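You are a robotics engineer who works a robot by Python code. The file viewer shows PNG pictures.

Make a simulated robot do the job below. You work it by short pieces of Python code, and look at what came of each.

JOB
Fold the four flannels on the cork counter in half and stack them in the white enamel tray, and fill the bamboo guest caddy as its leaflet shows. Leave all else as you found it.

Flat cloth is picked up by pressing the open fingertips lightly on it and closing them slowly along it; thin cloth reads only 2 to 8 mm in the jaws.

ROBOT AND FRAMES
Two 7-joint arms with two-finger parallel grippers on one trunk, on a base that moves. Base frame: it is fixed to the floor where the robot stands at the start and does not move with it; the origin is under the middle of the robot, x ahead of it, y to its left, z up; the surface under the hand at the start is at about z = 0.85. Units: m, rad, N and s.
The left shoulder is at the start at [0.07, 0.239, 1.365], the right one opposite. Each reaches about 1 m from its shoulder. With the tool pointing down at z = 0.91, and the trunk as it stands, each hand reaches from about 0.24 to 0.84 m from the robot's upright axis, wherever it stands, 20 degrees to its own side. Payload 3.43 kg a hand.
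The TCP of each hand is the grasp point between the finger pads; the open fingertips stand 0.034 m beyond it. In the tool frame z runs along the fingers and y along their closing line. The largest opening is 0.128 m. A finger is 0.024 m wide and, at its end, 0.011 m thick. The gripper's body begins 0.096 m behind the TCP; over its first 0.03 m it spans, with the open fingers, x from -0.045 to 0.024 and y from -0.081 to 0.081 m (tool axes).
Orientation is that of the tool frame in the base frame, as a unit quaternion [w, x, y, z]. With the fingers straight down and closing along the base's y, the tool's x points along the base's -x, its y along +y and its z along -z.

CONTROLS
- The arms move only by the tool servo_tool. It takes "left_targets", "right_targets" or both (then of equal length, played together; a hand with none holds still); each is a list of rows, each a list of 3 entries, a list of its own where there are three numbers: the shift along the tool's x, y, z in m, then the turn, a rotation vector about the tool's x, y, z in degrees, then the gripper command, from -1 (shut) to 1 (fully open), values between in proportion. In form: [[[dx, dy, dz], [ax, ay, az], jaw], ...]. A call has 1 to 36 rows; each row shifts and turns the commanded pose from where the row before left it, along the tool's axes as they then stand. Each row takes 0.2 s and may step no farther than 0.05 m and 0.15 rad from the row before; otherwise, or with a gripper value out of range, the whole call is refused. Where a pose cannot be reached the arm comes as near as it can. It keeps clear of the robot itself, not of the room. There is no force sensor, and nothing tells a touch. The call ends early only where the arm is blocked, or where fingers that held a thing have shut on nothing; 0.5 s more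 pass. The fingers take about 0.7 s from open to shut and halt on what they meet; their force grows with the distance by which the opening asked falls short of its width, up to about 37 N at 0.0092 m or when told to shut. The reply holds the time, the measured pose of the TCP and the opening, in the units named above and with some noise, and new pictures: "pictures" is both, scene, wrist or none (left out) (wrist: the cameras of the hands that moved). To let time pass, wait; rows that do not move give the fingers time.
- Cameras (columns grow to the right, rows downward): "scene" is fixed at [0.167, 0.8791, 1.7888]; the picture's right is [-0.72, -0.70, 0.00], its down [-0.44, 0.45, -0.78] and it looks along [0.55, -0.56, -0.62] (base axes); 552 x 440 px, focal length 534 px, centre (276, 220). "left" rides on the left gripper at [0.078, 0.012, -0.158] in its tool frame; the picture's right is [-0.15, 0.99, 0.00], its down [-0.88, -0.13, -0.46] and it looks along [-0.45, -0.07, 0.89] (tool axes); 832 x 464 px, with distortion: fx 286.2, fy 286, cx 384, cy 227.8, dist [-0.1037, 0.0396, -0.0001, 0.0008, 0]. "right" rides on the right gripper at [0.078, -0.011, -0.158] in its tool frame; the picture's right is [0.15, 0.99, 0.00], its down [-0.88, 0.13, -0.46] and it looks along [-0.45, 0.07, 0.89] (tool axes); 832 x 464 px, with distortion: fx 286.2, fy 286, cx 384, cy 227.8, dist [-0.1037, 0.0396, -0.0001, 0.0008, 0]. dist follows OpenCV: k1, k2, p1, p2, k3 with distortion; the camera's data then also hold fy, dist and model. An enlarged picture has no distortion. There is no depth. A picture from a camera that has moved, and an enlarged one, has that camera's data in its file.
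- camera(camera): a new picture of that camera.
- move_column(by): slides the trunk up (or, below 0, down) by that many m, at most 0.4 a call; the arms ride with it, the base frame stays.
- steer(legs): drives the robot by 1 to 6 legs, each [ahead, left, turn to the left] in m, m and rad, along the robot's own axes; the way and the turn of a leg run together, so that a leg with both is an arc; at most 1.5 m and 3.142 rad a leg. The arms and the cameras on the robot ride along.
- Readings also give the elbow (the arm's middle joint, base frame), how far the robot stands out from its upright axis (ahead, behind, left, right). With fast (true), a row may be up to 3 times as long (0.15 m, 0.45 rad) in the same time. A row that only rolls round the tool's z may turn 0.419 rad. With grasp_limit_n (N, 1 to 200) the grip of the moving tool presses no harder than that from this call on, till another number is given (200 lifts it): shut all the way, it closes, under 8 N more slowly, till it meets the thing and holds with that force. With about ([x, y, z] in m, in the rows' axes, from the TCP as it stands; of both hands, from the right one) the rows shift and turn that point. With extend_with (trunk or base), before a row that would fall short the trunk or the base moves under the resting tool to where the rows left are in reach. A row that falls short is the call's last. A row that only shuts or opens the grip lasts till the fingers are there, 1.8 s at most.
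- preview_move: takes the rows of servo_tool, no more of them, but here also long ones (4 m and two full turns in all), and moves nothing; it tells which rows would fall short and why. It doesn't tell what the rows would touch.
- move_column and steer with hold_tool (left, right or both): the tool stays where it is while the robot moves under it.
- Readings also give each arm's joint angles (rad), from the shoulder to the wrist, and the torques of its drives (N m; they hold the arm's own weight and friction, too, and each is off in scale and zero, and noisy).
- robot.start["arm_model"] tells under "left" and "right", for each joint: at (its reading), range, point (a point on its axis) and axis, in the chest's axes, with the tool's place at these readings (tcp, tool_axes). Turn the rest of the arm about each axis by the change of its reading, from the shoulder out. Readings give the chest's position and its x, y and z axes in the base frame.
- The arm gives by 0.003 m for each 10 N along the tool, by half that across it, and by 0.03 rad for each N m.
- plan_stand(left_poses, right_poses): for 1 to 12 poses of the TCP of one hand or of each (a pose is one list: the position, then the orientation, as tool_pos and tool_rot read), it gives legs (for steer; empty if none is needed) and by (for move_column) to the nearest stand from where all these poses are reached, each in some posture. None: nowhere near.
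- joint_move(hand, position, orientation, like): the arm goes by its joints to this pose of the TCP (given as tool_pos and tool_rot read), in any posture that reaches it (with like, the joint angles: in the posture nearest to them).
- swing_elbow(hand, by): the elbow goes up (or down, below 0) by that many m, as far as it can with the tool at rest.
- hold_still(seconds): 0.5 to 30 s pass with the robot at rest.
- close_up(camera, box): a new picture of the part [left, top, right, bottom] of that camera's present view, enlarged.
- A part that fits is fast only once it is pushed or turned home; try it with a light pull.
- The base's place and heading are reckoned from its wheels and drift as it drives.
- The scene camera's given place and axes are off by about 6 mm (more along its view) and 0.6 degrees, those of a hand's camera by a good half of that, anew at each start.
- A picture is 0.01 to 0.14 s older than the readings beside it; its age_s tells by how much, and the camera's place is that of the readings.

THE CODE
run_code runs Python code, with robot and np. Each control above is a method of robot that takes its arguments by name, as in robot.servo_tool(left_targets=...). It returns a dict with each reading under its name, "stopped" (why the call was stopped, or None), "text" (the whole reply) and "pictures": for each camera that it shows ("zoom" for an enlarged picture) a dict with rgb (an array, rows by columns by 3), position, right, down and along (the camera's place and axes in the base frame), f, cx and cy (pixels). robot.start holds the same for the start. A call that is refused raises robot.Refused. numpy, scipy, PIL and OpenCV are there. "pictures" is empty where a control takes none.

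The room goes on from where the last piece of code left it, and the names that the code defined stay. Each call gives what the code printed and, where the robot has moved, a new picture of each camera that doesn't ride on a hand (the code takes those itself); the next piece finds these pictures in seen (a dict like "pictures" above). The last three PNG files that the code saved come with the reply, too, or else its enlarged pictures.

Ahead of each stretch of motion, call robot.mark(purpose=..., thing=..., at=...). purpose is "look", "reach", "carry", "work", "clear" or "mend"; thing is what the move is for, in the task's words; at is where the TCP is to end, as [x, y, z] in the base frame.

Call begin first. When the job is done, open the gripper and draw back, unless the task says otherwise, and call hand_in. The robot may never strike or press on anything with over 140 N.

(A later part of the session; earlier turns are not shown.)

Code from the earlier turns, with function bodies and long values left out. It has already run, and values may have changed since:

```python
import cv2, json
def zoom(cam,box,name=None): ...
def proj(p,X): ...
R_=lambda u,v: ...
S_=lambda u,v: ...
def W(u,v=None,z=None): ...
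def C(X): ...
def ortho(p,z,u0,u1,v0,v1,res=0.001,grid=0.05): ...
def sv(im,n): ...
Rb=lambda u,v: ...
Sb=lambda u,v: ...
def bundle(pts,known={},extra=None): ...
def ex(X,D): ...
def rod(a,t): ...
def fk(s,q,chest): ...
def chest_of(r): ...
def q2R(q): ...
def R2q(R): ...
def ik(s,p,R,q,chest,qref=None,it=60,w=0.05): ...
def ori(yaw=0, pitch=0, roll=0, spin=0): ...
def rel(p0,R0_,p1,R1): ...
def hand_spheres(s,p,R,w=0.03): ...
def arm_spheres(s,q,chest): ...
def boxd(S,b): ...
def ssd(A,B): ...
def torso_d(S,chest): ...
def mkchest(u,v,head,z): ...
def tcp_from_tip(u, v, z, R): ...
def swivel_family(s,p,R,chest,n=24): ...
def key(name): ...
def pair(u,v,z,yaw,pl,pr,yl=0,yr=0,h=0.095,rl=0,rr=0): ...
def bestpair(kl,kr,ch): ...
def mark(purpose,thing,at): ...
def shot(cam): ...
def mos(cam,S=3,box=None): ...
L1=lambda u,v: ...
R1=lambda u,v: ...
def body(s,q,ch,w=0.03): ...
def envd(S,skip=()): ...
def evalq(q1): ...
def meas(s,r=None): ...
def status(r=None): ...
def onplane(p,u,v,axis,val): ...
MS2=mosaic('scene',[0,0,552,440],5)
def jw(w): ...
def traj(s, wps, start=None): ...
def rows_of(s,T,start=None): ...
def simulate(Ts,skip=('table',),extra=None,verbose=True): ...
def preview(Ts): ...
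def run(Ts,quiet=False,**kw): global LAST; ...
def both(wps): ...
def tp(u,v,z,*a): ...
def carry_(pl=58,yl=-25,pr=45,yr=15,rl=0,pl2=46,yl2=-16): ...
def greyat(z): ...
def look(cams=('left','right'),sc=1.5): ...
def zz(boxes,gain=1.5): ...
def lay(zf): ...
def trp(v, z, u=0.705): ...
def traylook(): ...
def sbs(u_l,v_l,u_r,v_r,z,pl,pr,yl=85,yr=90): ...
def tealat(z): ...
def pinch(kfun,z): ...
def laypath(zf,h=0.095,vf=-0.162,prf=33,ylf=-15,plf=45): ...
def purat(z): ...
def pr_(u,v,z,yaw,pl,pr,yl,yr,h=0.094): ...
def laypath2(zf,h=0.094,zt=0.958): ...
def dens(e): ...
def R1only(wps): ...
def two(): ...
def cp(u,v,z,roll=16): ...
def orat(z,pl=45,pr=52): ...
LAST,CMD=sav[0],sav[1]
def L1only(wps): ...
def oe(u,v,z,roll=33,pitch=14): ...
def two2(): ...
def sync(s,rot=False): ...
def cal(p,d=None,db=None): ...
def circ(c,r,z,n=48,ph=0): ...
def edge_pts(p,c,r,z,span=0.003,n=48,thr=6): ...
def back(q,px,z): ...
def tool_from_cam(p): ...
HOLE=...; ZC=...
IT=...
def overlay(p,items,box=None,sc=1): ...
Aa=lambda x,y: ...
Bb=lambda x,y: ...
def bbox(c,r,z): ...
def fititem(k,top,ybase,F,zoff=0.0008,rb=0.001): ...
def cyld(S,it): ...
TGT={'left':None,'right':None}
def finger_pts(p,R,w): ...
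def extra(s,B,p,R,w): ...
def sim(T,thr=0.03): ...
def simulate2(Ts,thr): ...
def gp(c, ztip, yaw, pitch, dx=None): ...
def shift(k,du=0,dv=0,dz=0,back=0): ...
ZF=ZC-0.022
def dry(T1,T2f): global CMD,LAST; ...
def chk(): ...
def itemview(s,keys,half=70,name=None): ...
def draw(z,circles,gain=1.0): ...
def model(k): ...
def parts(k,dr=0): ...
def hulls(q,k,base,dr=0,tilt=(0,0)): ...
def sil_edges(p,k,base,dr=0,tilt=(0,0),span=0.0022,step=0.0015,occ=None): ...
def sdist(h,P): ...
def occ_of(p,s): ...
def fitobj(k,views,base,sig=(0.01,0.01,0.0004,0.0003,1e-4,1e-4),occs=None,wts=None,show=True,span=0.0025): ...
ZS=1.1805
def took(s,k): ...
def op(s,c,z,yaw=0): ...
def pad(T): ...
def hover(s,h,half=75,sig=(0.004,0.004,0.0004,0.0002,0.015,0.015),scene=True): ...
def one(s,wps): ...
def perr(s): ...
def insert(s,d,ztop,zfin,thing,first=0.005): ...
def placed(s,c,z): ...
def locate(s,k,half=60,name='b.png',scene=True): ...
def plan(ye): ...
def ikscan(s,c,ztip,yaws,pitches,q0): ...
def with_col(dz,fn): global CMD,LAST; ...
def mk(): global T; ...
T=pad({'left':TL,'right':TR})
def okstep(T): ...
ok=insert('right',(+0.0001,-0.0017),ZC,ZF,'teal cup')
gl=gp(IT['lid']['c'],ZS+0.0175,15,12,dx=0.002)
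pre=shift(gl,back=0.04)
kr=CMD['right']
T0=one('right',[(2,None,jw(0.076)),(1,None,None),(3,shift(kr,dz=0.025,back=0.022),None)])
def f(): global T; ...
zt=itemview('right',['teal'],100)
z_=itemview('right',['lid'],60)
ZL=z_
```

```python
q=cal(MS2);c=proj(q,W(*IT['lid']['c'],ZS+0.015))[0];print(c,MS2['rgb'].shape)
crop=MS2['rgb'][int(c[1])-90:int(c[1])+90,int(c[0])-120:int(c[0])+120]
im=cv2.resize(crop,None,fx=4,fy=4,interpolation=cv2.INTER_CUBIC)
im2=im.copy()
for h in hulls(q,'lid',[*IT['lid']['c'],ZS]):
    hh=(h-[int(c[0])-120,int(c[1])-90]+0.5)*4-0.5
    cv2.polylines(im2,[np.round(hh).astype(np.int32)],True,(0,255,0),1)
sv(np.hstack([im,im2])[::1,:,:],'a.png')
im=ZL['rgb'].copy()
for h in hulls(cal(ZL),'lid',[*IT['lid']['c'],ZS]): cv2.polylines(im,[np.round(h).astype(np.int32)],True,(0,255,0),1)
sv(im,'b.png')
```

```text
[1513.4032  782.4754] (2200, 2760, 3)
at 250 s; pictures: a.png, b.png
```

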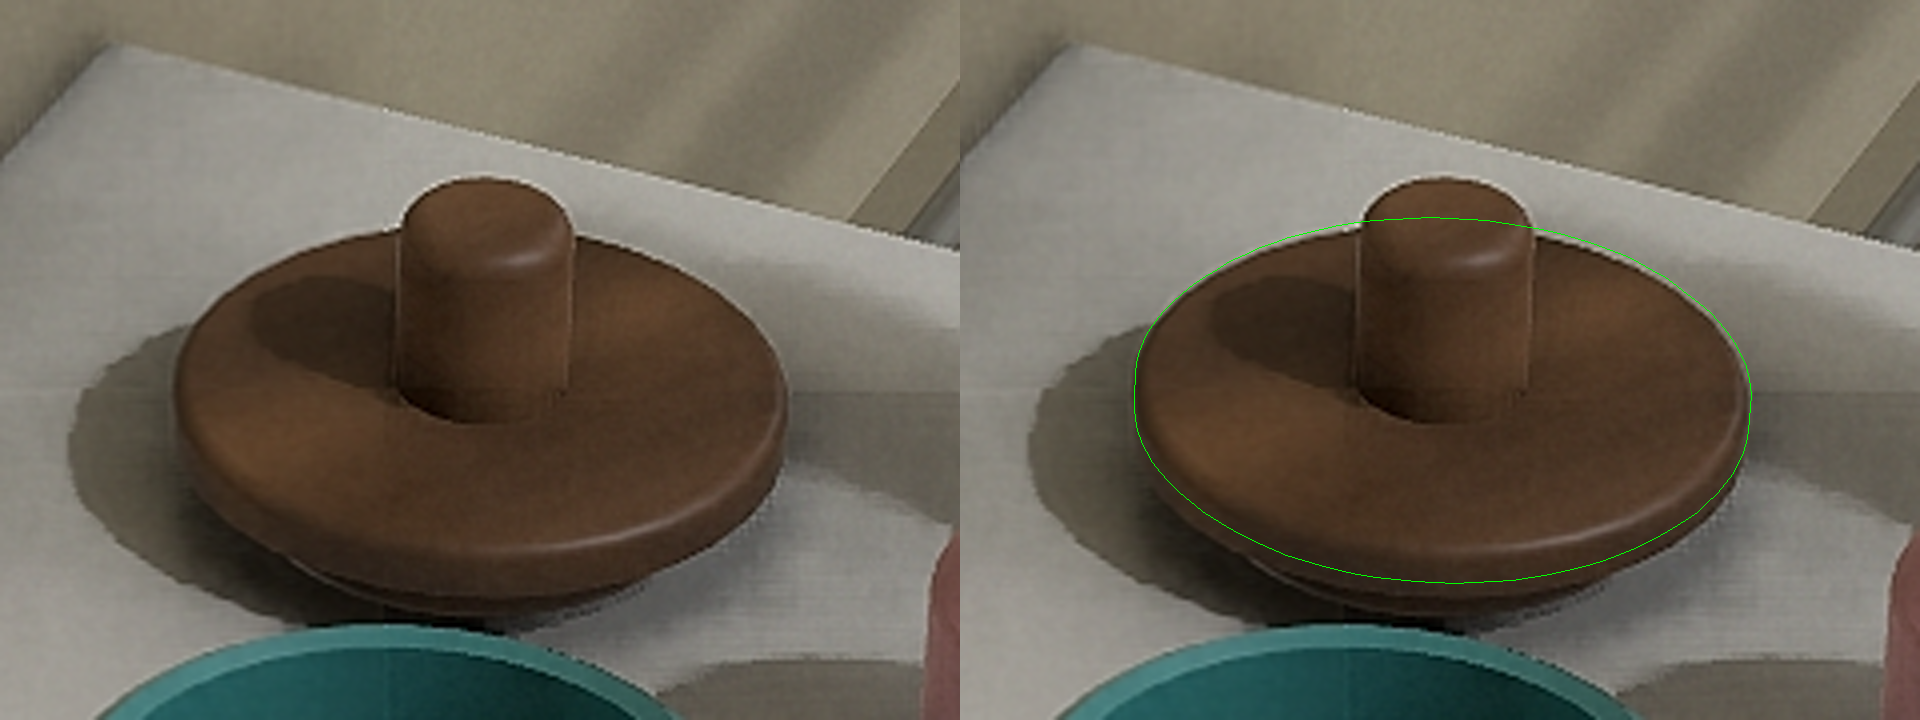

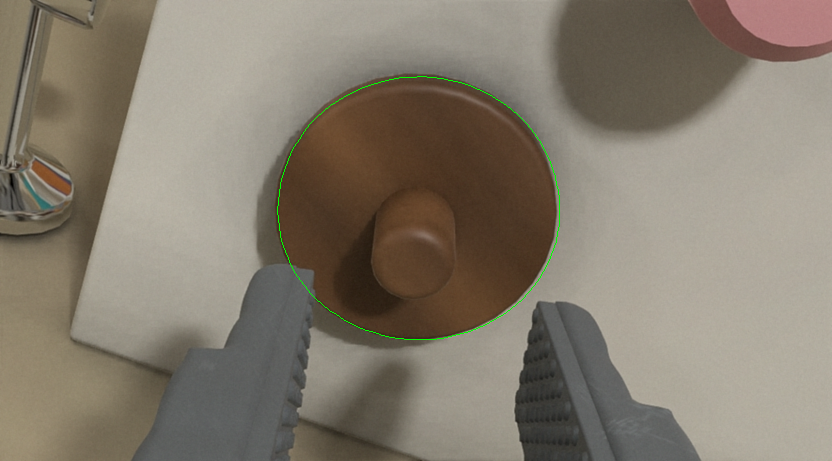

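```python
_parts0=parts
def parts(k,dr=0):
    if k=='lid':
        r_=IT[k]['r']+dr;return [[(r_-0.0004,0.006),(r_,0.0064),(r_,0.0105),(r_-0.0005,0.0116),(r_-0.0015,0.012)],[(0.009,0.012),(0.009,0.028),(0.0084,0.0294),(0.007,0.030)]]
    return _parts0(k,dr)
x,ims=fitobj('lid',[ZL,MS2],[*IT['lid']['c'],ZS],sig=(0.01,0.01,0.003,0.001,1e-4,1e-4),occs=[occ_of(ZL,'right'),None],span=0.002)
sv(ims[0],'b.png');sv(cv2.resize(ims[1][int(c[1])-90:int(c[1])+90,int(c[0])-120:int(c[0])+120],None,fx=4,fy=4,interpolation=cv2.INTER_CUBIC),'a.png')
x1,_=fitobj('lid',[ZL],[*IT['lid']['c'],ZS],sig=(0.01,0.01,0.0002,0.001,1e-4,1e-4),occs=[occ_of(ZL,'right')],span=0.002)
```

```text
lid fit [ 0.7948 -0.0889  1.1809] dr 0.0001 tilt deg [ 0. -0.] n [127, 101] med mm 0.08
lid fit [ 0.7951 -0.0888  1.1805] dr 0.0002 tilt deg [ 0. -0.] n [128] med mm 0.04
at 250 s; pictures: b.png, a.png
```

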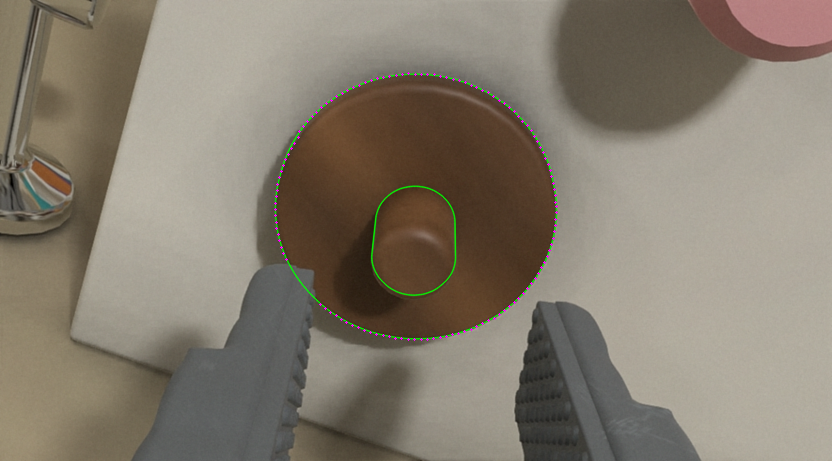

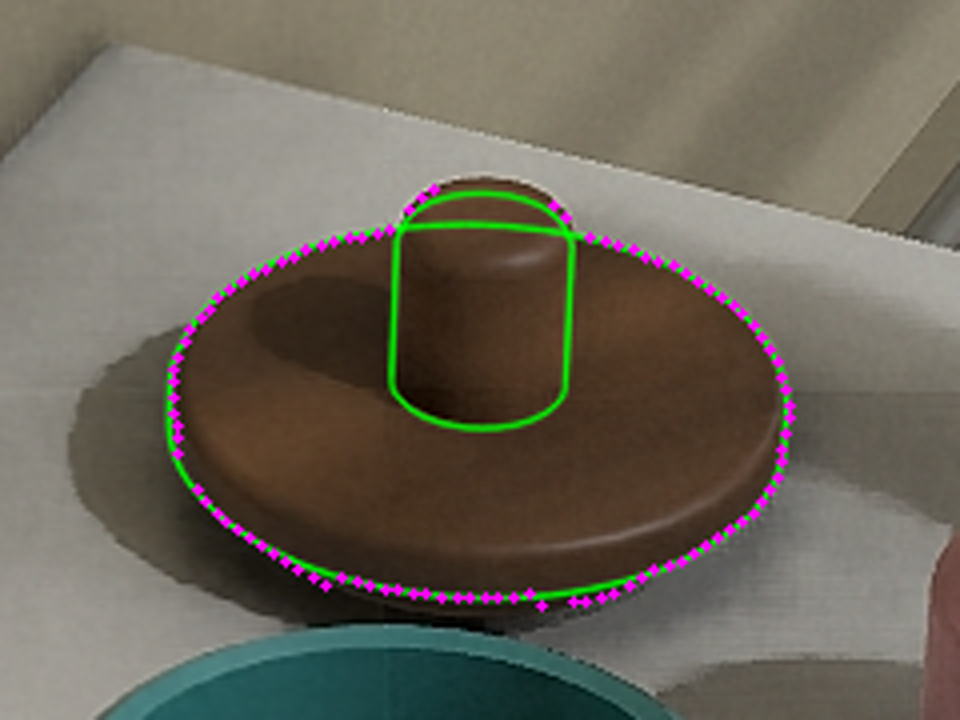

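```python
IT['lid']['c']=np.array([0.7951,-0.0888]);IT['lid']['r']=0.032
def parts(k,dr=0):
    if k=='lid':
        r_=IT[k]['r']+dr;return [[(r_-0.0004,0.006),(r_,0.0064),(r_,0.0105),(r_-0.0005,0.0116),(r_-0.0015,0.012)],[(0.009,0.0125),(0.009,0.030),(0.0084,0.0314),(0.007,0.032)]]
    return _parts0(k,dr)
gl=gp(IT['lid']['c']+[-0.0003,-0.0007],ZS+0.016,15,12,dx=0.002)
T=one('right',[(5,gl,jw(0.034))]);sim(T)
mark('reach','brown lid',gl[0]);run(T,quiet=True)
run(one('right',[(1,None,-1)]),grasp_limit_n=15)
took('right','lid')
z_=itemview('right',['lid'],70);sv(z_['rgb'],'b.png')
cl=IT['lid']['c'].copy();ZT=ZF+IT['teal']['h'];ye=12
T=one('right',[(2,op('right',cl+[-0.003,0],1.212,0),None),(2,op('right',cl+[-0.04,-0.012],1.242,0),None),(4,op('right',(0.62,-0.13),1.225,3),None),(8,op('right',(0.47,-0.163),1.0,ye),None),
    (3,op('right',HOLE['hteal']+[0.002,0.0],0.962,ye),None),(2,op('right',HOLE['hteal'],ZT+0.006,ye),None)]);sim(T);print(okstep(T))
```

```text
{'r:shelf': (0.015, 4), 'arms': (0.217, 0)}
right n 5 max step 0.012 m 0.0 deg end q [ 1.5   0.39 -1.41  1.24  1.35 -1.5   0.58] limit margin [1.42 0.79 1.15 1.2  1.48 0.46 2.41]
t 252.5 stopped None chest z 1.4571
left [0.7195 0.2719 1.2858] err mm [0.  0.1 0.1] deg [0.2 0.2 0.1] w 0.0904 q [1.497, 0.604, -1.264, 1.501, 1.428, -1.77, 0.723] elb [0.46 0.5  1.44]
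right [ 0.7973 -0.0878  1.2323] err mm [-0.1  1.   0. ] deg [-0.1  0.1  0.1] w 0.0169 q [1.497, 0.398, -1.403, 1.255, 1.344, -1.508, 0.581] elb [ 0.5  -0.33  1.43]
off [ 0.0129 -0.0003  0.0502]
{'r:shelf': (0.026, 0), 'r:teal': (0.022, 20), 'r:obj-red': (0.027, 20), 'r:obj-yellow': (0.026, 20), 'r:obj-teal': (0.006, 20), 'r:obj-soap': (0.023, 5), 'r:obj-shelf': (0.01, 0), 'r:obj-brR': (0.027, 0), 'arms': (0.216, 1)}
right n 21 max step 0.041 m 1.5 deg end q [ 0.94  0.9  -1.65  2.29  0.71 -1.31  1.03] limit margin [1.4  0.79 0.91 0.16 1.43 0.37 1.96]
True
at 253 s; pictures: scene, b.png
```

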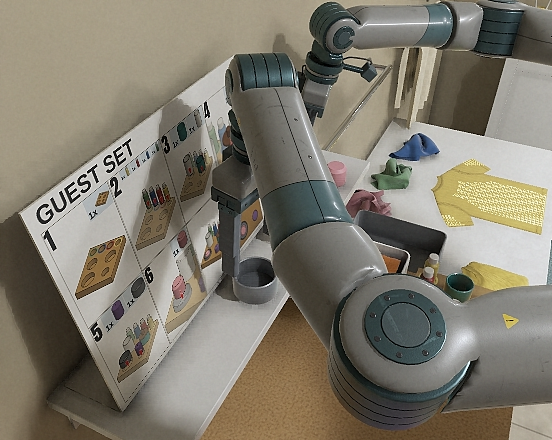

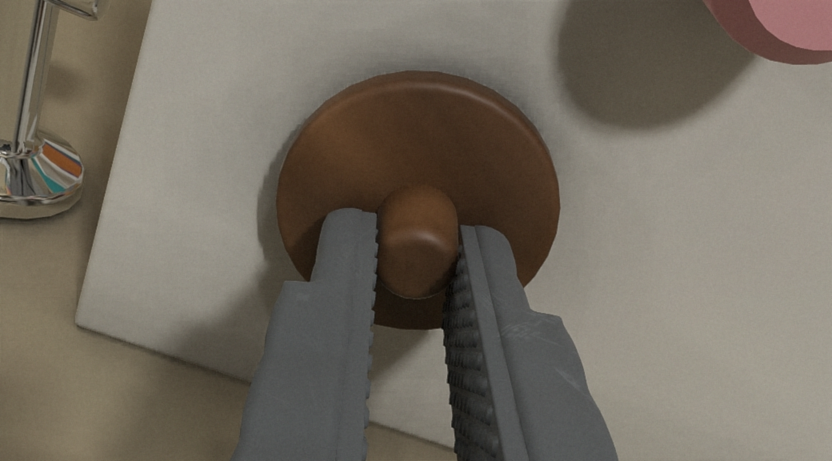

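```python
xt,imt=fitobj('teal',[zt],[*HOLE['hteal'],ZF],sig=(0.003,0.003,0.0003,0.0002,0.004,0.004),span=0.002);print('teal - hole',(xt[:2]-HOLE['hteal'])*1000);sv(imt[0],'b.png')
mark('carry','brown lid',T['right'][-1][0]);run(T)
x=hover('right','hteal',100,sig=(0.004,0.004,0.0004,0.0002,0.004,0.004))
```

```text
teal fit [ 0.4294 -0.1661  0.8586] dr 0.0002 tilt deg [-0. -0.] n [128] med mm 0.09
teal - hole [ 0.0599 -0.732 ]
t 257.5 stopped None chest z 1.4547
left [0.7194 0.271  1.286 ] err mm [-0.1 -0.9  0.3] deg [0.2 0.2 0.1] w 0.0904 q [1.504, 0.602, -1.269, 1.492, 1.433, -1.768, 0.719] elb [0.46 0.5  1.44]
right [ 0.4302 -0.1632  0.978 ] err mm [-1.1  0.7  0.2] deg [-0.1  0.2 -0. ] w 0.0169 q [0.958, 0.901, -1.674, 2.3, 0.707, -1.307, 1.045] elb [ 0.33 -0.51  1.28]
lid fit [ 0.4279 -0.1649  0.9262] dr -0.0000 tilt deg [ 0. -0.] n [88] med mm 0.16
hole offsets mm [('hy', 26, array([ 0.3, -0.4])), ('hb', 13, array([ 0.2, -0.6])), ('hg', 5, array([0. , 0.5])), ('hteal', 17, array([-0.5, -1.3])), ('hwhite', 16, array([-0.1, -1.5])), ('hdish', 30, array([ 0.2, -1.1]))]
object minus hole mm [-1.4  0.5] nominal [-1.2  0.6]
at 257 s; pictures: scene, b.png, a.png
```

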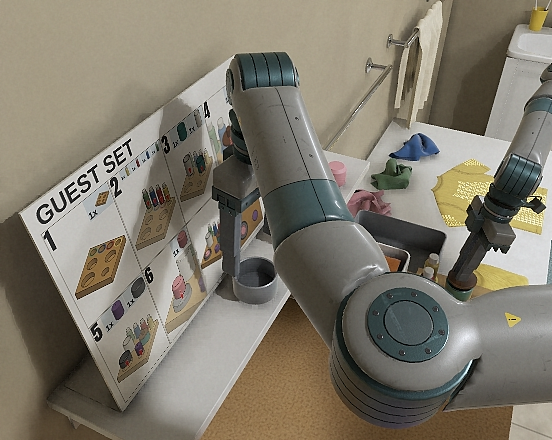

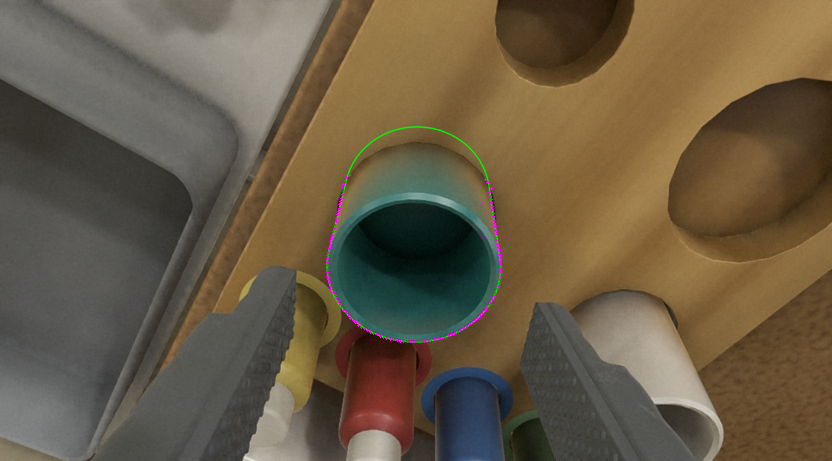

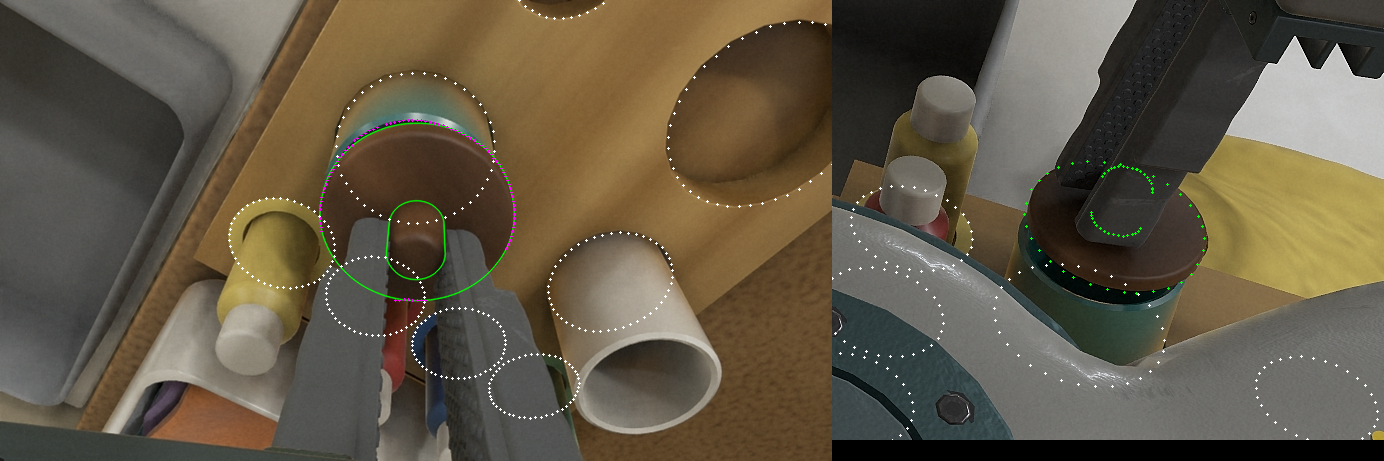

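```python
ok=insert('right',(+0.0012,-0.0012),ZT,ZT-0.0062,'brown lid',first=0.004);print(ok);status()
z_=itemview('right',['lid'],70);sv(z_['rgb'],'b.png')
c=proj(cal(MS2),W(*HOLE['hteal'],ZT))[0]/5
zs_=zoom('scene',[c[0]-46,c[1]-36,c[0]+46,c[1]+37]);sv(zs_['rgb'],'a.png')
```

```text
err before [-1.0722  0.7416  0.1691] in mouth [-0.8738  0.7481  0.3691]
err at floor [-0.903   0.3368  0.6691] 0.0169
True
t 259.8 stopped None chest z 1.4547
left [0.7195 0.2711 1.286 ] err mm [ 0.  -0.8  0.3] deg [0.2 0.2 0.1] w 0.0904 q [1.504, 0.602, -1.269, 1.492, 1.433, -1.768, 0.719] elb [0.46 0.5  1.44]
right [ 0.4315 -0.1648  0.9663] err mm [-0.9  0.3  0.7] deg [-0.1  0.2 -0. ] w 0.0169 q [0.941, 0.897, -1.679, 2.274, 0.689, -1.286, 1.035] elb [ 0.32 -0.51  1.28]
at 260 s; pictures: scene, b.png, a.png
```

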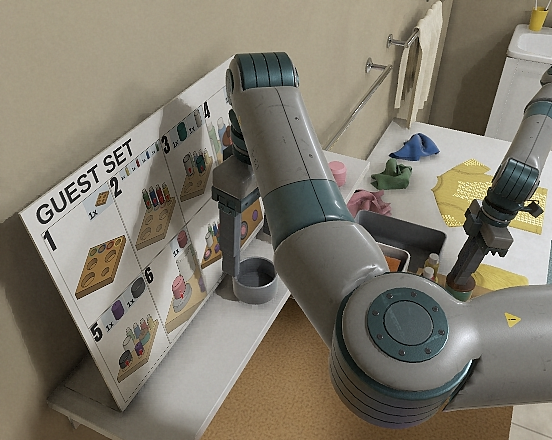

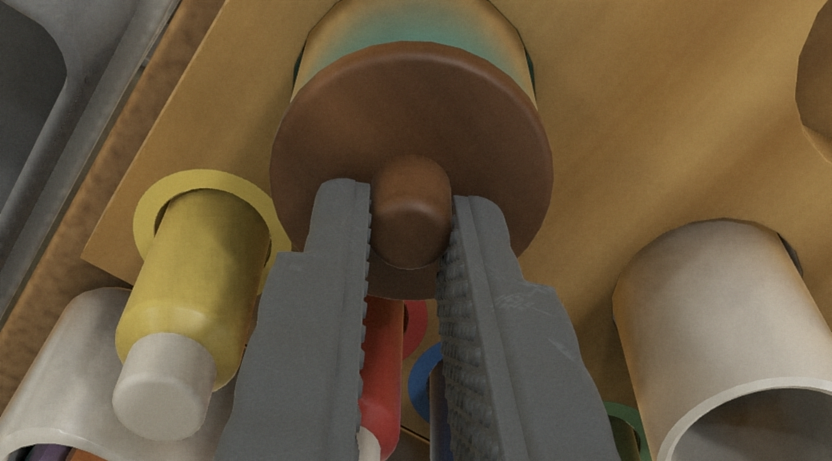

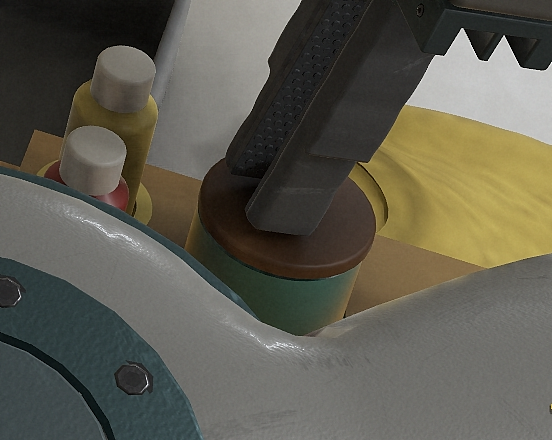

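```python
placed('right',HOLE['hteal'],ZT-0.0062)
gd=gp(IT['dish']['c']+[0,0.0005],ZS+0.025,-8,5,dx=0.0)
kr=CMD['right']
T1=pad({'right':traj('right',[(2,None,jw(0.034)),(1,None,None),(3,shift(kr,dz=0.02,back=0.02),None)]),
        'left':traj('left',[(6,gd,None)])})
QS=sim(T1);assert okstep(T1)
mark('reach','grey dish',gd[0])
run(T1,quiet=True)
run(one('left',[(1,None,-1)]),grasp_limit_n=15)
took('left','dish')
z_=itemview('left',['dish'],110);sv(z_['rgb'],'b.png')
z2=itemview('right',['lid'],90);sv(z2['rgb'],'a.png')
cd=IT['dish']['c'].copy();TGT['right']='candle'
gc=gp(IT['candle']['c'],ZS+0.030,22,4,dx=0.0);pre=shift(gc,back=0.045)
ye=-37
TL=traj('left',[(2,op('left',cd+[-0.002,0],1.203,0),None),(3,op('left',(0.615,0.255),1.203,-3),None),(10,op('left',(0.41,0.06),0.985,ye*0.8),None),
    (4,op('left',HOLE['hdish']+[0.002,0.014],0.915,ye),None),(3,op('left',HOLE['hdish'],ZC+0.006,ye),None)])
TR=traj('right',[(6,tp(.545,-.16,1.15,26,10),None),(5,tp(.635,-.06,1.262,24,6),jw(0.062)),(7,tp(.70,.13,1.272,22,4),None),(3,pre,None)])
T=pad({'left':TL,'right':TR});QS=sim(T);print(okstep(T))
```

```text
{'l:shelf': (0.024, 5), 'l:leafR': (0.022, 5), 'l:leafL': (0.015, 5), 'r:yellow': (0.022, 1), 'r:teal': (0.01, 2), 'arms': (0.448, 5)}
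right n 6 max step 0.019 m 0.0 deg end q [ 1.    0.92 -1.65  2.35  0.76 -1.34  1.05] limit margin [1.97 1.29 0.89 0.17 2.1  0.66 1.96]
left n 6 max step 0.011 m 0.0 deg end q [ 1.44  0.61 -1.29  1.48  1.39 -1.69  0.69] limit margin [1.47 1.01 1.28 1.03 1.44 0.25 2.3 ]
t 263.1 stopped None chest z 1.4547
left [0.7238 0.2717 1.2405] err mm [ 0.1 -0.5  0.1] deg [0.2 0.1 0.1] w 0.068 q [1.438, 0.604, -1.281, 1.491, 1.382, -1.709, 0.707] elb [0.46 0.5  1.42]
right [ 0.428  -0.1666  1.005 ] err mm [-0.8  0.4 -0.2] deg [-0.1  0.2 -0.1] w 0.0338 q [0.988, 0.923, -1.644, 2.358, 0.757, -1.349, 1.045] elb [ 0.33 -0.52  1.3 ]
off [ 0.0141 -0.0001  0.059 ]
{'l:leafR': (0.025, 0), 'l:leafL': (0.024, 0), 'l:white': (0.01, 21), 'l:obj-white': (0.018, 16), 'l:obj-shelf': (0.01, 0), 'l:obj-leafR': (0.019, 0), 'arms': (0.123, 11)}
left n 22 max step 0.045 m 3.1 deg end q [ 0.91  0.04 -1.76  1.92  0.8  -1.59  1.14] limit margin [1.5  0.44 0.81 0.29 1.4  0.24 1.83]
right n 22 max step 0.047 m 1.1 deg end q [ 1.62 -0.07 -1.44  1.    1.5  -1.65  0.68] limit margin [1.33 0.33 0.93 0.16 1.32 0.31 1.97]
True
at 263 s; pictures: scene, b.png, a.png
```

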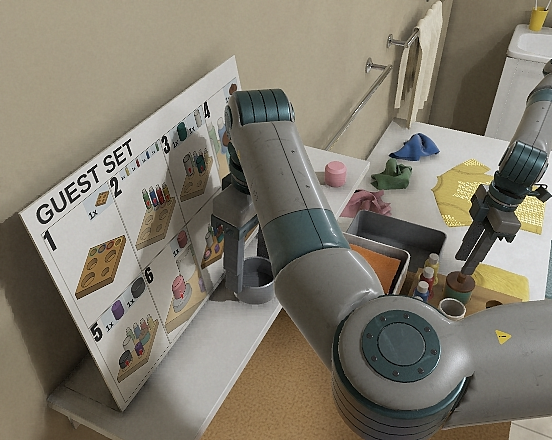

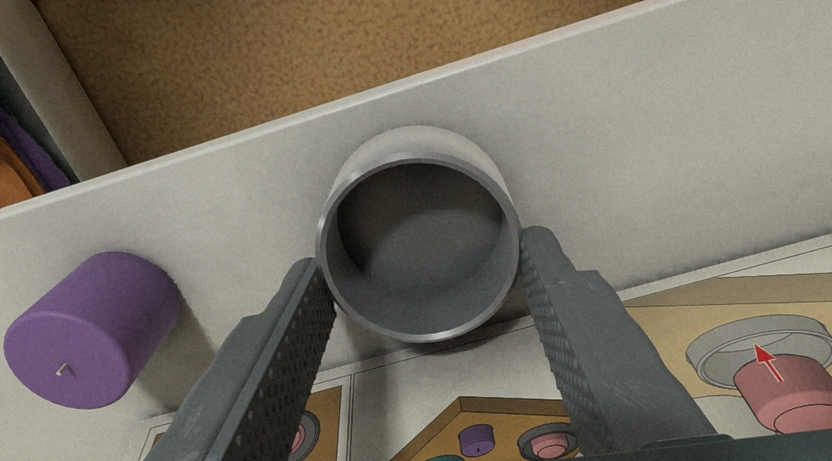

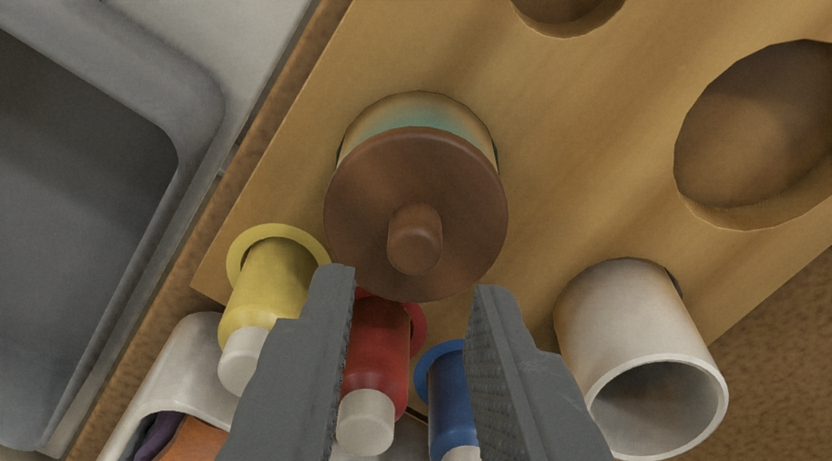

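```python
ye=-22
TL=traj('left',[(2,op('left',cd+[-0.002,0],1.203,0),None),(3,op('left',(0.615,0.255),1.203,-2),None),(10,op('left',(0.41,0.06),0.985,ye*0.8),None),
    (4,op('left',HOLE['hdish']+[0.002,0.014],0.915,ye),None),(3,op('left',HOLE['hdish'],ZC+0.006,ye),None)])
TR=traj('right',[(6,tp(.53,-.145,1.12,26,10),None),(7,tp(.62,.0,1.25,24,6),jw(0.062)),(5,tp(.697,.127,1.275,22,4),None),(3,pre,None)])
T=pad({'left':TL,'right':TR});QS=sim(T,0.045);print(okstep(T))
```

```text
{'l:shelf': (0.035, 0), 'l:caddy': (0.031, 21), 'l:leafR': (0.025, 0), 'l:leafL': (0.024, 0), 'l:torso': (0.043, 21), 'l:white': (0.022, 21), 'l:obj-white': (0.018, 16), 'l:obj-shelf': (0.01, 0), 'l:obj-leafR': (0.019, 0), 'l:obj-leafL': (0.039, 0), 'r:leafR': (0.031, 21), 'r:yellow': (0.038, 0), 'r:lid': (0.031, 0), 'arms': (0.083, 11)}
left n 22 max step 0.045 m 1.8 deg end q [ 0.89  0.04 -1.74  1.92  0.79 -1.62  1.39] limit margin [1.5  0.44 0.82 0.29 1.4  0.23 1.59]
right n 22 max step 0.040 m 0.7 deg end q [ 1.62 -0.07 -1.42  1.    1.48 -1.66  0.68] limit margin [1.34 0.33 0.93 0.17 1.34 0.3  1.97]
True
at 263 s; pictures: none, as the robot has not moved
```

```python
TR=traj('right',[(6,tp(.53,-.155,1.12,26,10),None),(7,tp(.625,-.03,1.256,24,6),jw(0.062)),(6,tp(.697,.127,1.275,22,4),None),(3,pre,None)])
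T=pad({'left':TL,'right':TR});QS=sim(T,0.03);assert okstep(T)
mark('carry','grey dish',T['left'][-1][0])
run(T)
x=hover('left','hdish',110)
xl=locate('right','candle',80)
```

```text
{'l:leafR': (0.025, 0), 'l:leafL': (0.024, 0), 'l:white': (0.022, 21), 'l:obj-white': (0.018, 16), 'l:obj-shelf': (0.01, 0), 'l:obj-leafR': (0.019, 0), 'arms': (0.111, 11)}
left n 22 max step 0.045 m 1.8 deg end q [ 0.89  0.04 -1.74  1.92  0.79 -1.62  1.39] limit margin [1.5  0.44 0.82 0.29 1.4  0.23 1.59]
right n 22 max step 0.039 m 0.7 deg end q [ 1.62 -0.07 -1.43  1.    1.49 -1.66  0.68] limit margin [1.33 0.33 0.93 0.17 1.33 0.3  1.97]
t 268.0 stopped None chest z 1.4545
left [ 0.3478 -0.0685  0.9469] err mm [-0.9  0.1  0.3] deg [-0.  -0.1  0.1] w 0.068 q [0.894, 0.03, -1.749, 1.923, 0.784, -1.63, 1.403] elb [0.42 0.27 1.18]
right [0.7189 0.1495 1.2904] err mm [-0.2  0.8  0.3] deg [-0.   0.3 -0.1] w 0.0619 q [1.62, -0.058, -1.422, 1.028, 1.492, -1.667, 0.702] elb [ 0.51 -0.14  1.48]
dish fit [ 0.3398 -0.0635  0.887 ] dr 0.0001 tilt deg [0.1 0.1] n [143] med mm 0.10
hole offsets mm [('hg', 10, array([-0.4,  0.5])), ('hteal', 16, array([-1.2,  0.9])), ('hwhite', 5, array([-0.8,  0.3])), ('hcandle', 21, array([-0.7,  0.8])), ('hdish', 24, array([ 0.9, -1.2]))]
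object minus hole mm [-1.1  0.4] nominal [-0.8  0.1]
candle fit [0.7135 0.1462 1.1805] dr -0.0001 tilt deg [-0. -0.] n [117] med mm 0.16
moved mm [ 0.4226 -0.1157]
at 268 s; pictures: scene, a.png, b.png
```

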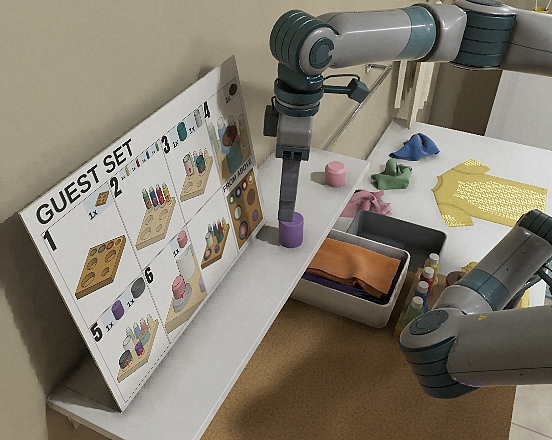

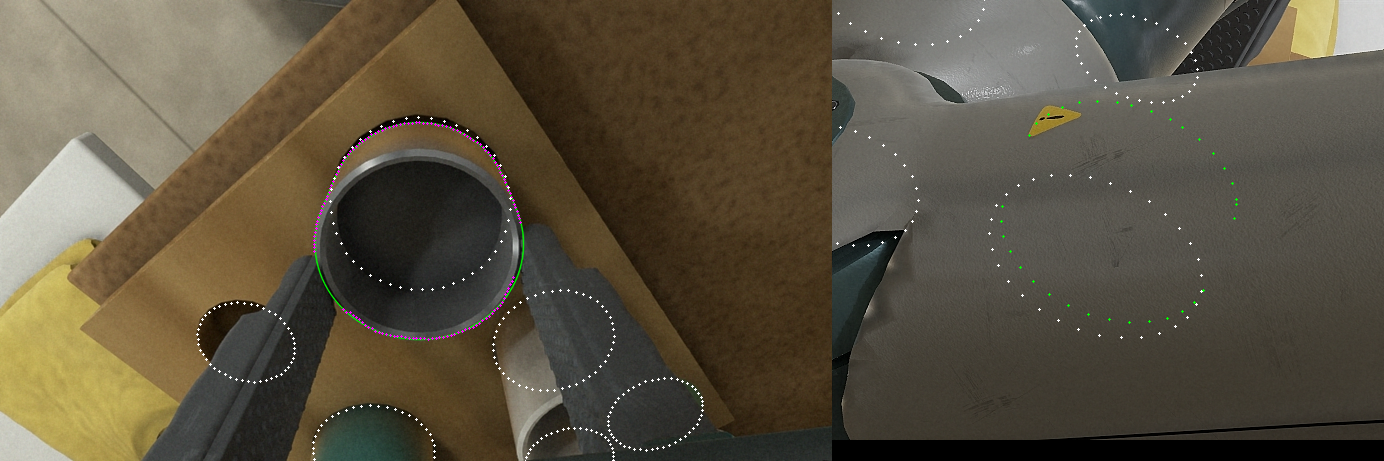

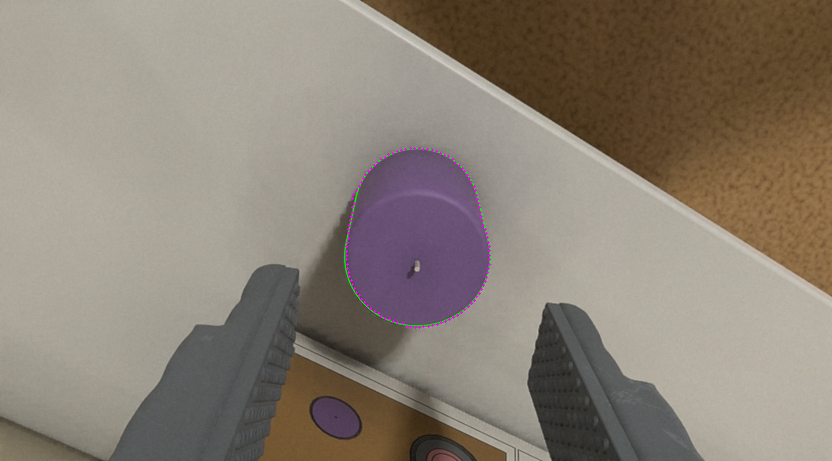

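```python
ok=insert('left',(+0.0003,+0.0004),ZC,ZF,'grey dish');print(ok);status()
z_=itemview('left',['dish'],90);sv(z_['rgb'],'b.png');ZD=z_
```

```text
err before [-0.9088  0.0938  0.3467] in mouth [-0.5472  0.1088  0.2467]
err at floor [-1.0864  0.3903  0.8467] 0.068
True
t 270.8 stopped None chest z 1.4543
left [ 0.348  -0.0678  0.9194] err mm [-1.1  0.4  0.8] deg [0.  0.  0.1] w 0.068 q [0.873, 0.033, -1.785, 1.869, 0.752, -1.573, 1.386] elb [0.41 0.27 1.17]
right [0.7191 0.1496 1.2904] err mm [-0.1  0.9  0.3] deg [-0.   0.2 -0.1] w 0.0619 q [1.62, -0.058, -1.422, 1.03, 1.492, -1.667, 0.703] elb [ 0.51 -0.14  1.48]
at 271 s; pictures: scene, b.png
```

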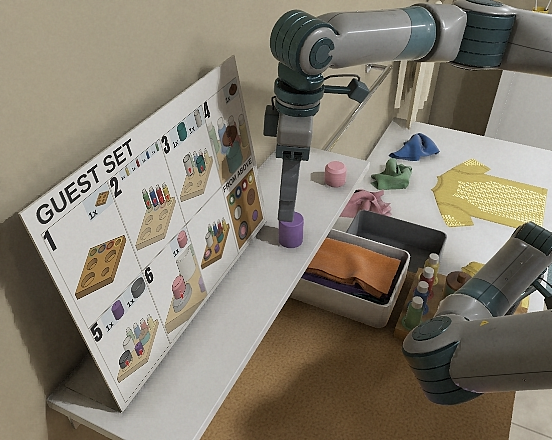

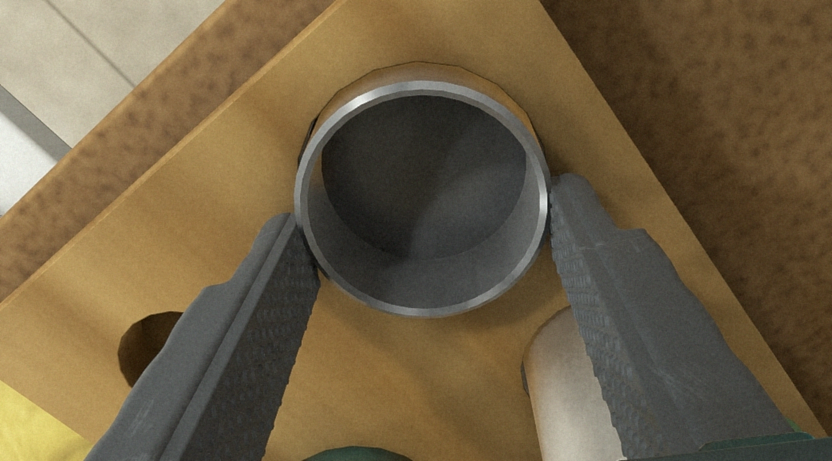

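```python
q=cal(ZD)
xd,imd=fitobj('dish',[ZD],[*HOLE['hdish'],ZF],sig=(0.003,0.003,0.0003,0.0002,0.004,0.004),occs=[occ_of(ZD,'left')],span=0.0015)
im=cv2.resize(ZD['rgb'][40:340,270:580],None,fx=3,fy=3,interpolation=cv2.INTER_CUBIC);im=np.clip((im/255.)**0.6*255,0,255).astype(np.uint8)
for z,col,r_ in((0.0366,(255,0,0),0.0312),(0.003,(0,255,0),0.0312),(0.006,(255,255,0),0.0312),(0.009,(0,255,255),0.0312)):
    for a,b_ in proj(q,circ(xd[:2],r_,ZF+z,60)): cv2.circle(im,(int((a-270+.5)*3),int((b_-40+.5)*3)),1,col,-1)
sv(im,'a.png')
```

```text
dish fit [ 0.3402 -0.0631  0.8586] dr 0.0002 tilt deg [-0. -0.] n [97] med mm 0.28
at 271 s; pictures: a.png
```

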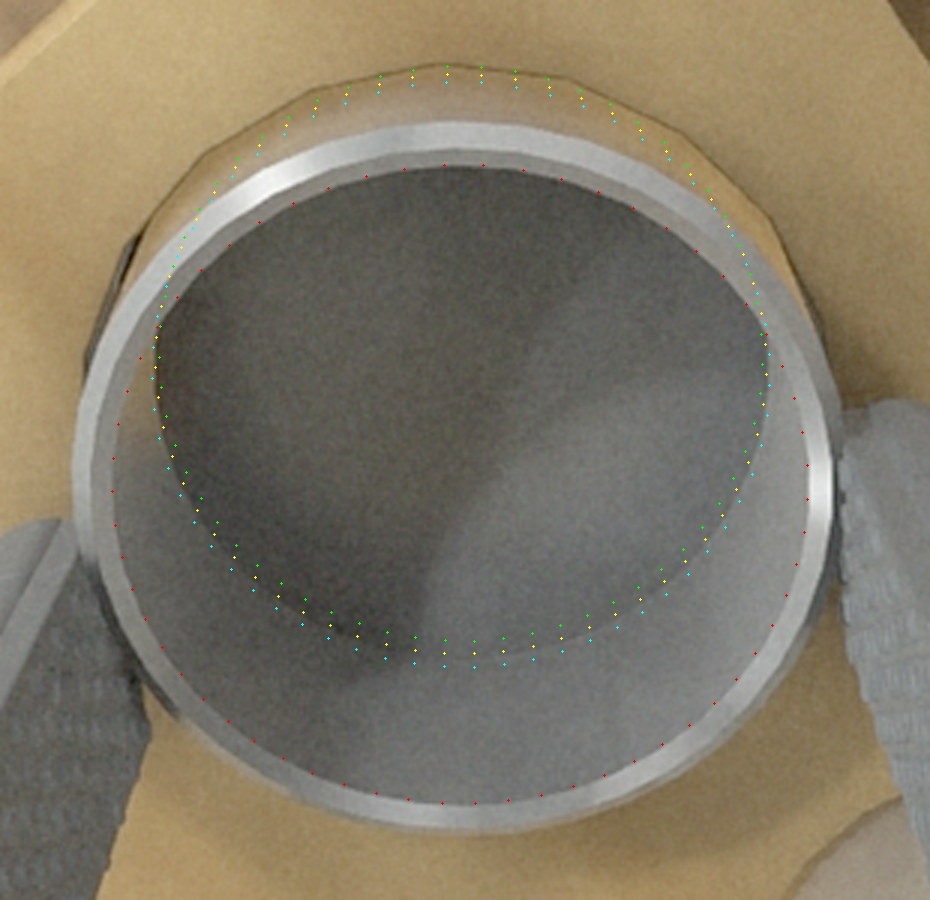

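```python
placed('left',HOLE['hdish'],ZF)
gc=gp(IT['candle']['c']+[0,-0.0007],ZS+0.030,22,4,dx=0.0)
kl=CMD['left']
T1=pad({'left':traj('left',[(2,None,jw(0.08)),(1,None,None),(3,shift(kl,dz=0.015,back=0.025),None)]),
        'right':traj('right',[(6,gc,None)])})
QS=sim(T1);assert okstep(T1)
mark('reach','purple candle',gc[0])
run(T1,quiet=True)
run(one('right',[(1,None,-1)]),grasp_limit_n=13)
took('right','candle')
z_=itemview('right',['candle'],90);sv(z_['rgb'],'b.png')
z2=itemview('left',['dish'],110);sv(z2['rgb'],'a.png')
cc=IT['candle']['c'].copy()
ye=3
TR=traj('right',[(2,op('right',cc+[-0.002,0],1.203,0),None),(3,op('right',(0.62,0.105),1.203,0),None),(10,op('right',(0.43,-0.12),0.995,ye),None),
    (4,op('right',HOLE['hcandle']+[0.008,0.003],0.945,ye),None),(3,op('right',HOLE['hcandle'],ZC+0.006,ye),None)])
TL=traj('left',[(4,tp(.35,.04,0.985,-25,5),None),(7,tp(.41,.30,1.03,-5,5),jw(0.1))])
T=pad({'left':TL,'right':TR});QS=sim(T);print(okstep(T))
```

```text
{'l:caddy': (0.003, 2), 'l:white': (0.021, 1), 'r:shelf': (0.029, 5), 'r:leafR': (0.017, 5), 'arms': (0.172, 5)}
left n 6 max step 0.019 m 0.0 deg end q [ 0.91  0.04 -1.74  1.95  0.81 -1.64  1.41] limit margin [2.03 0.44 0.78 0.57 2.06 0.37 1.59]
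right n 6 max step 0.011 m 0.0 deg end q [ 1.56 -0.07 -1.46  1.01  1.45 -1.61  0.68] limit margin [1.35 0.33 1.11 0.97 1.38 0.35 2.32]
t 274.5 stopped None chest z 1.4596
left [ 0.3463 -0.067   0.959 ] err mm [-0.9  0.1  0.5] deg [0.  0.  0.1] w 0.0799 q [0.902, 0.03, -1.747, 1.941, 0.796, -1.641, 1.415] elb [0.42 0.27 1.19]
right [0.7224 0.1497 1.2456] err mm [-0.1  0.6  0.3] deg [ 0.1  0.2 -0.1] w 0.041 q [1.553, -0.052, -1.454, 1.035, 1.45, -1.606, 0.7] elb [ 0.52 -0.14  1.46]
off [ 0.0138 -0.0002  0.0643]
{'r:leafR': (0.025, 0), 'r:teal': (0.026, 21), 'r:lid': (0.023, 20), 'r:obj-shelf': (0.01, 0), 'arms': (0.142, 7)}
left n 22 max step 0.051 m 3.9 deg end q [ 1.05  1.02 -1.54  2.44  0.99 -1.49  1.35] limit margin [1.92 0.46 0.83 0.05 1.87 0.27 1.47]
right n 22 max step 0.042 m 0.4 deg end q [ 0.93  0.85 -1.82  2.35  0.68 -1.37  1.21] limit margin [1.39 0.33 0.75 0.06 1.37 0.33 1.77]
False
at 275 s; pictures: scene, b.png, a.png
```

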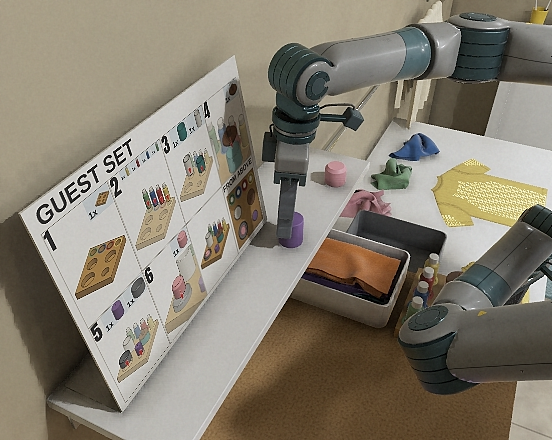

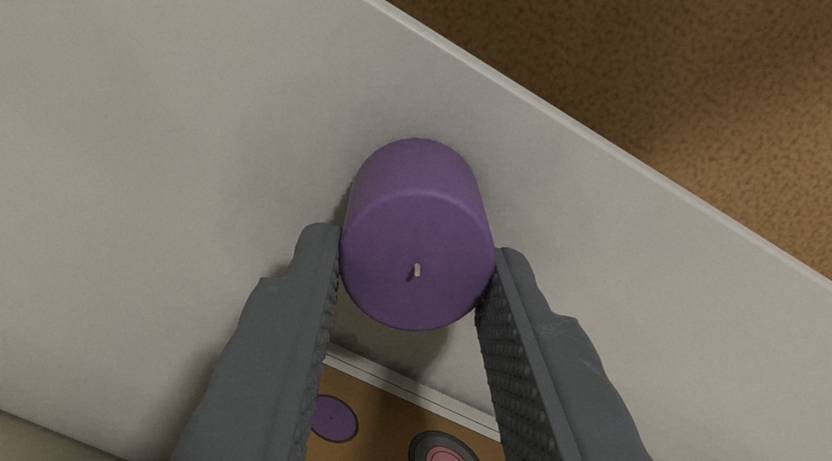

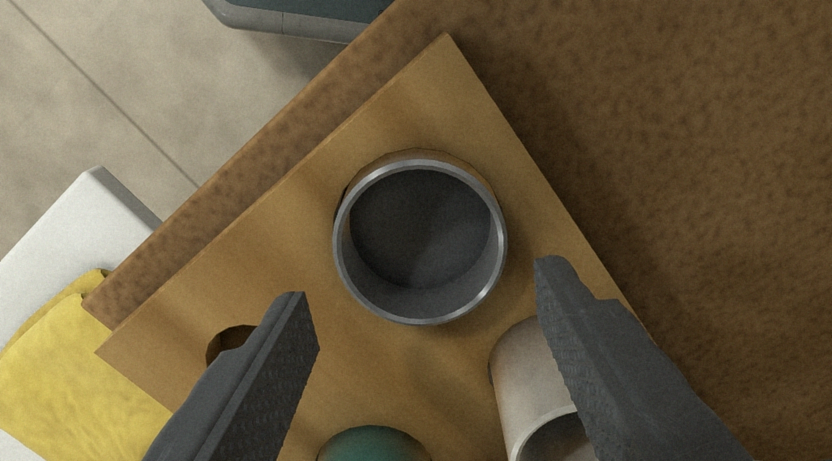

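```python
TL=traj('left',[(4,tp(.355,.035,0.98,-25,5),None),(8,tp(.45,.28,1.02,-8,5),jw(0.1))])
T=pad({'left':TL,'right':TR});QS=sim(T);assert okstep(T)
mark('carry','purple candle',T['right'][-1][0])
run(T)
x=hover('right','hcandle',90)
```

```text
{'r:leafR': (0.025, 0), 'r:teal': (0.026, 21), 'r:lid': (0.023, 20), 'r:obj-shelf': (0.01, 0), 'arms': (0.109, 7)}
left n 22 max step 0.044 m 2.9 deg end q [ 1.07  0.93 -1.53  2.32  1.02 -1.48  1.26] limit margin [1.89 0.46 0.83 0.15 1.84 0.29 1.5 ]
right n 22 max step 0.042 m 0.4 deg end q [ 0.93  0.85 -1.82  2.35  0.68 -1.37  1.21] limit margin [1.39 0.33 0.75 0.06 1.37 0.33 1.77]
t 279.4 stopped None chest z 1.4598
left [0.446  0.2797 1.056 ] err mm [-1.1 -0.7  1.1] deg [-0.1 -0.   0. ] w 0.1004 q [1.068, 0.93, -1.525, 2.328, 1.019, -1.489, 1.269] elb [0.34 0.61 1.32]
right [ 0.349  -0.1609  0.9526] err mm [-1.1  1.1  0.9] deg [-0.1  0.2 -0.2] w 0.041 q [0.922, 0.855, -1.808, 2.353, 0.682, -1.377, 1.21] elb [ 0.33 -0.5   1.27]
candle fit [ 0.3401 -0.1652  0.8876] dr 0.0001 tilt deg [-0.4  0.5] n [90] med mm 0.07
hole offsets mm [('hteal', 9, array([-0.6, -0.8])), ('hcandle', 10, array([-0.4, -0.5])), ('hdish', 15, array([-0.3, -0.8]))]
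object minus hole mm [-1.4  0.8] nominal [-1.3  1. ]
at 279 s; pictures: scene, a.png
```

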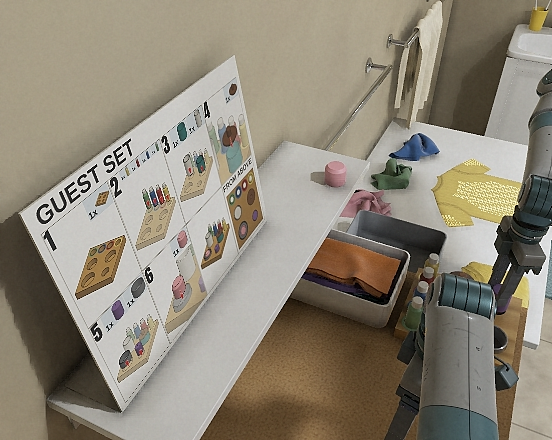

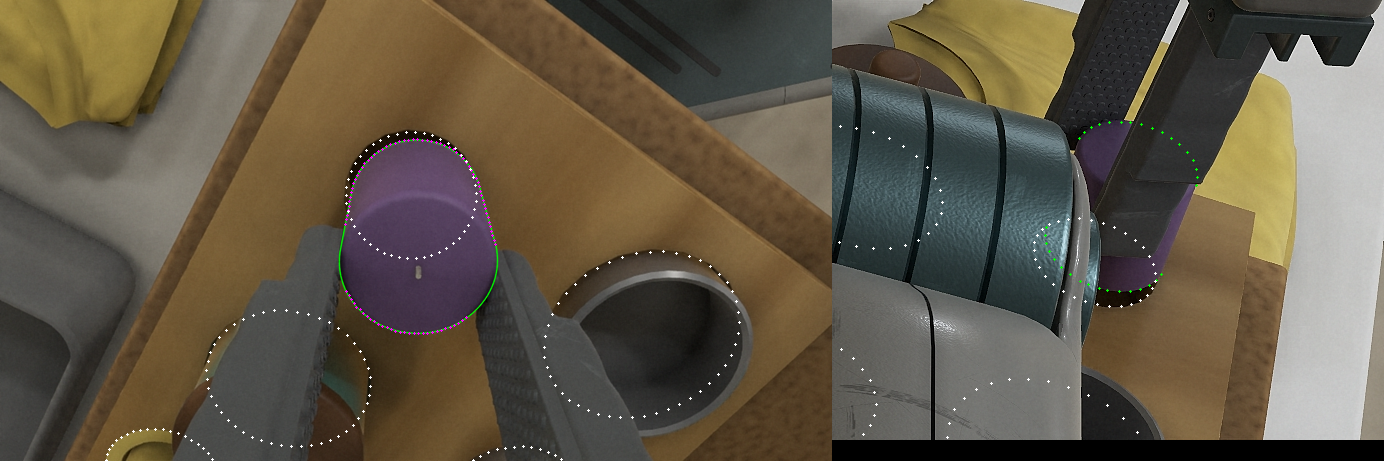

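```python
ok=insert('right',(+0.0010,-0.0013),ZC,ZF,'purple candle');print(ok);status()
```

```text
err before [-1.0679  1.1247  0.9467] in mouth [-1.428   1.1635  0.9467]
err at floor [-1.5231  1.1946  1.4467] 0.041
True
t 282.0 stopped None chest z 1.4598
left [0.446  0.2798 1.056 ] err mm [-1.1 -0.6  1.1] deg [-0.1 -0.   0. ] w 0.1004 q [1.066, 0.93, -1.525, 2.328, 1.019, -1.489, 1.269] elb [0.34 0.61 1.32]
right [ 0.3495 -0.1621  0.9251] err mm [-1.5  1.2  1.4] deg [-0.1  0.2 -0.2] w 0.041 q [0.88, 0.845, -1.817, 2.288, 0.641, -1.332, 1.189] elb [ 0.32 -0.49  1.26]
at 282 s; pictures: scene
```

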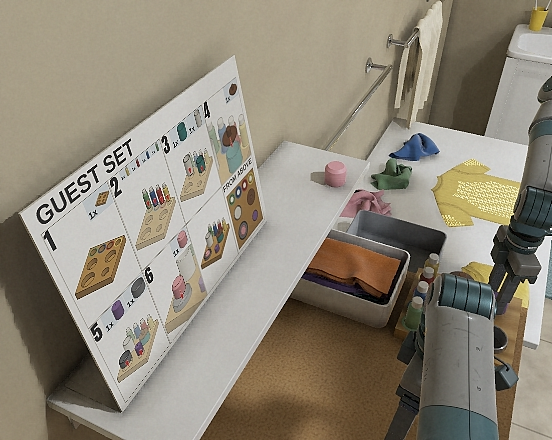

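```python
placed('right',HOLE['hcandle'],ZF)
IT['soap']['c']=np.array([0.7093,-0.0546])
gs=gp(IT['soap']['c'],ZS+0.0275,25,1,dx=0.0);pre=shift(gs,back=0.035)
kr=CMD['right']
T0=one('right',[(2,None,jw(0.056)),(1,None,None),(3,shift(kr,dz=0.02,back=0.02),None)])
def f():
    global T
    TGT['right']='soap'
    T=one('right',[(3,tp(.385,-.158,0.99,25,2),None),(7,tp(.55,-.115,1.16,25,1),jw(0.062)),(4,tp(.655,-.072,1.25,25,1),None),(3,pre,None)]);sim(T);print(okstep(T))
    TGT['right']='candle'
dry(T0,f)
```

```text
{'r:caddy': (0.008, 2), 'r:teal': (0.025, 1), 'r:dish': (0.024, 2), 'r:lid': (0.025, 0), 'arms': (0.321, 0)}
right n 6 max step 0.019 m 0.0 deg end q [ 0.94  0.86 -1.79  2.37  0.7  -1.39  1.2 ] limit margin [2.03 1.24 0.75 0.14 2.16 0.62 1.8 ]
{'r:lid': (0.024, 0), 'arms': (0.274, 6)}
right n 17 max step 0.042 m 0.8 deg end q [ 1.59  0.35 -1.46  1.33  1.55 -1.68  0.55] limit margin [1.37 0.75 0.78 0.12 1.28 0.31 1.81]
True
at 282 s; pictures: none, as the robot has not moved
```

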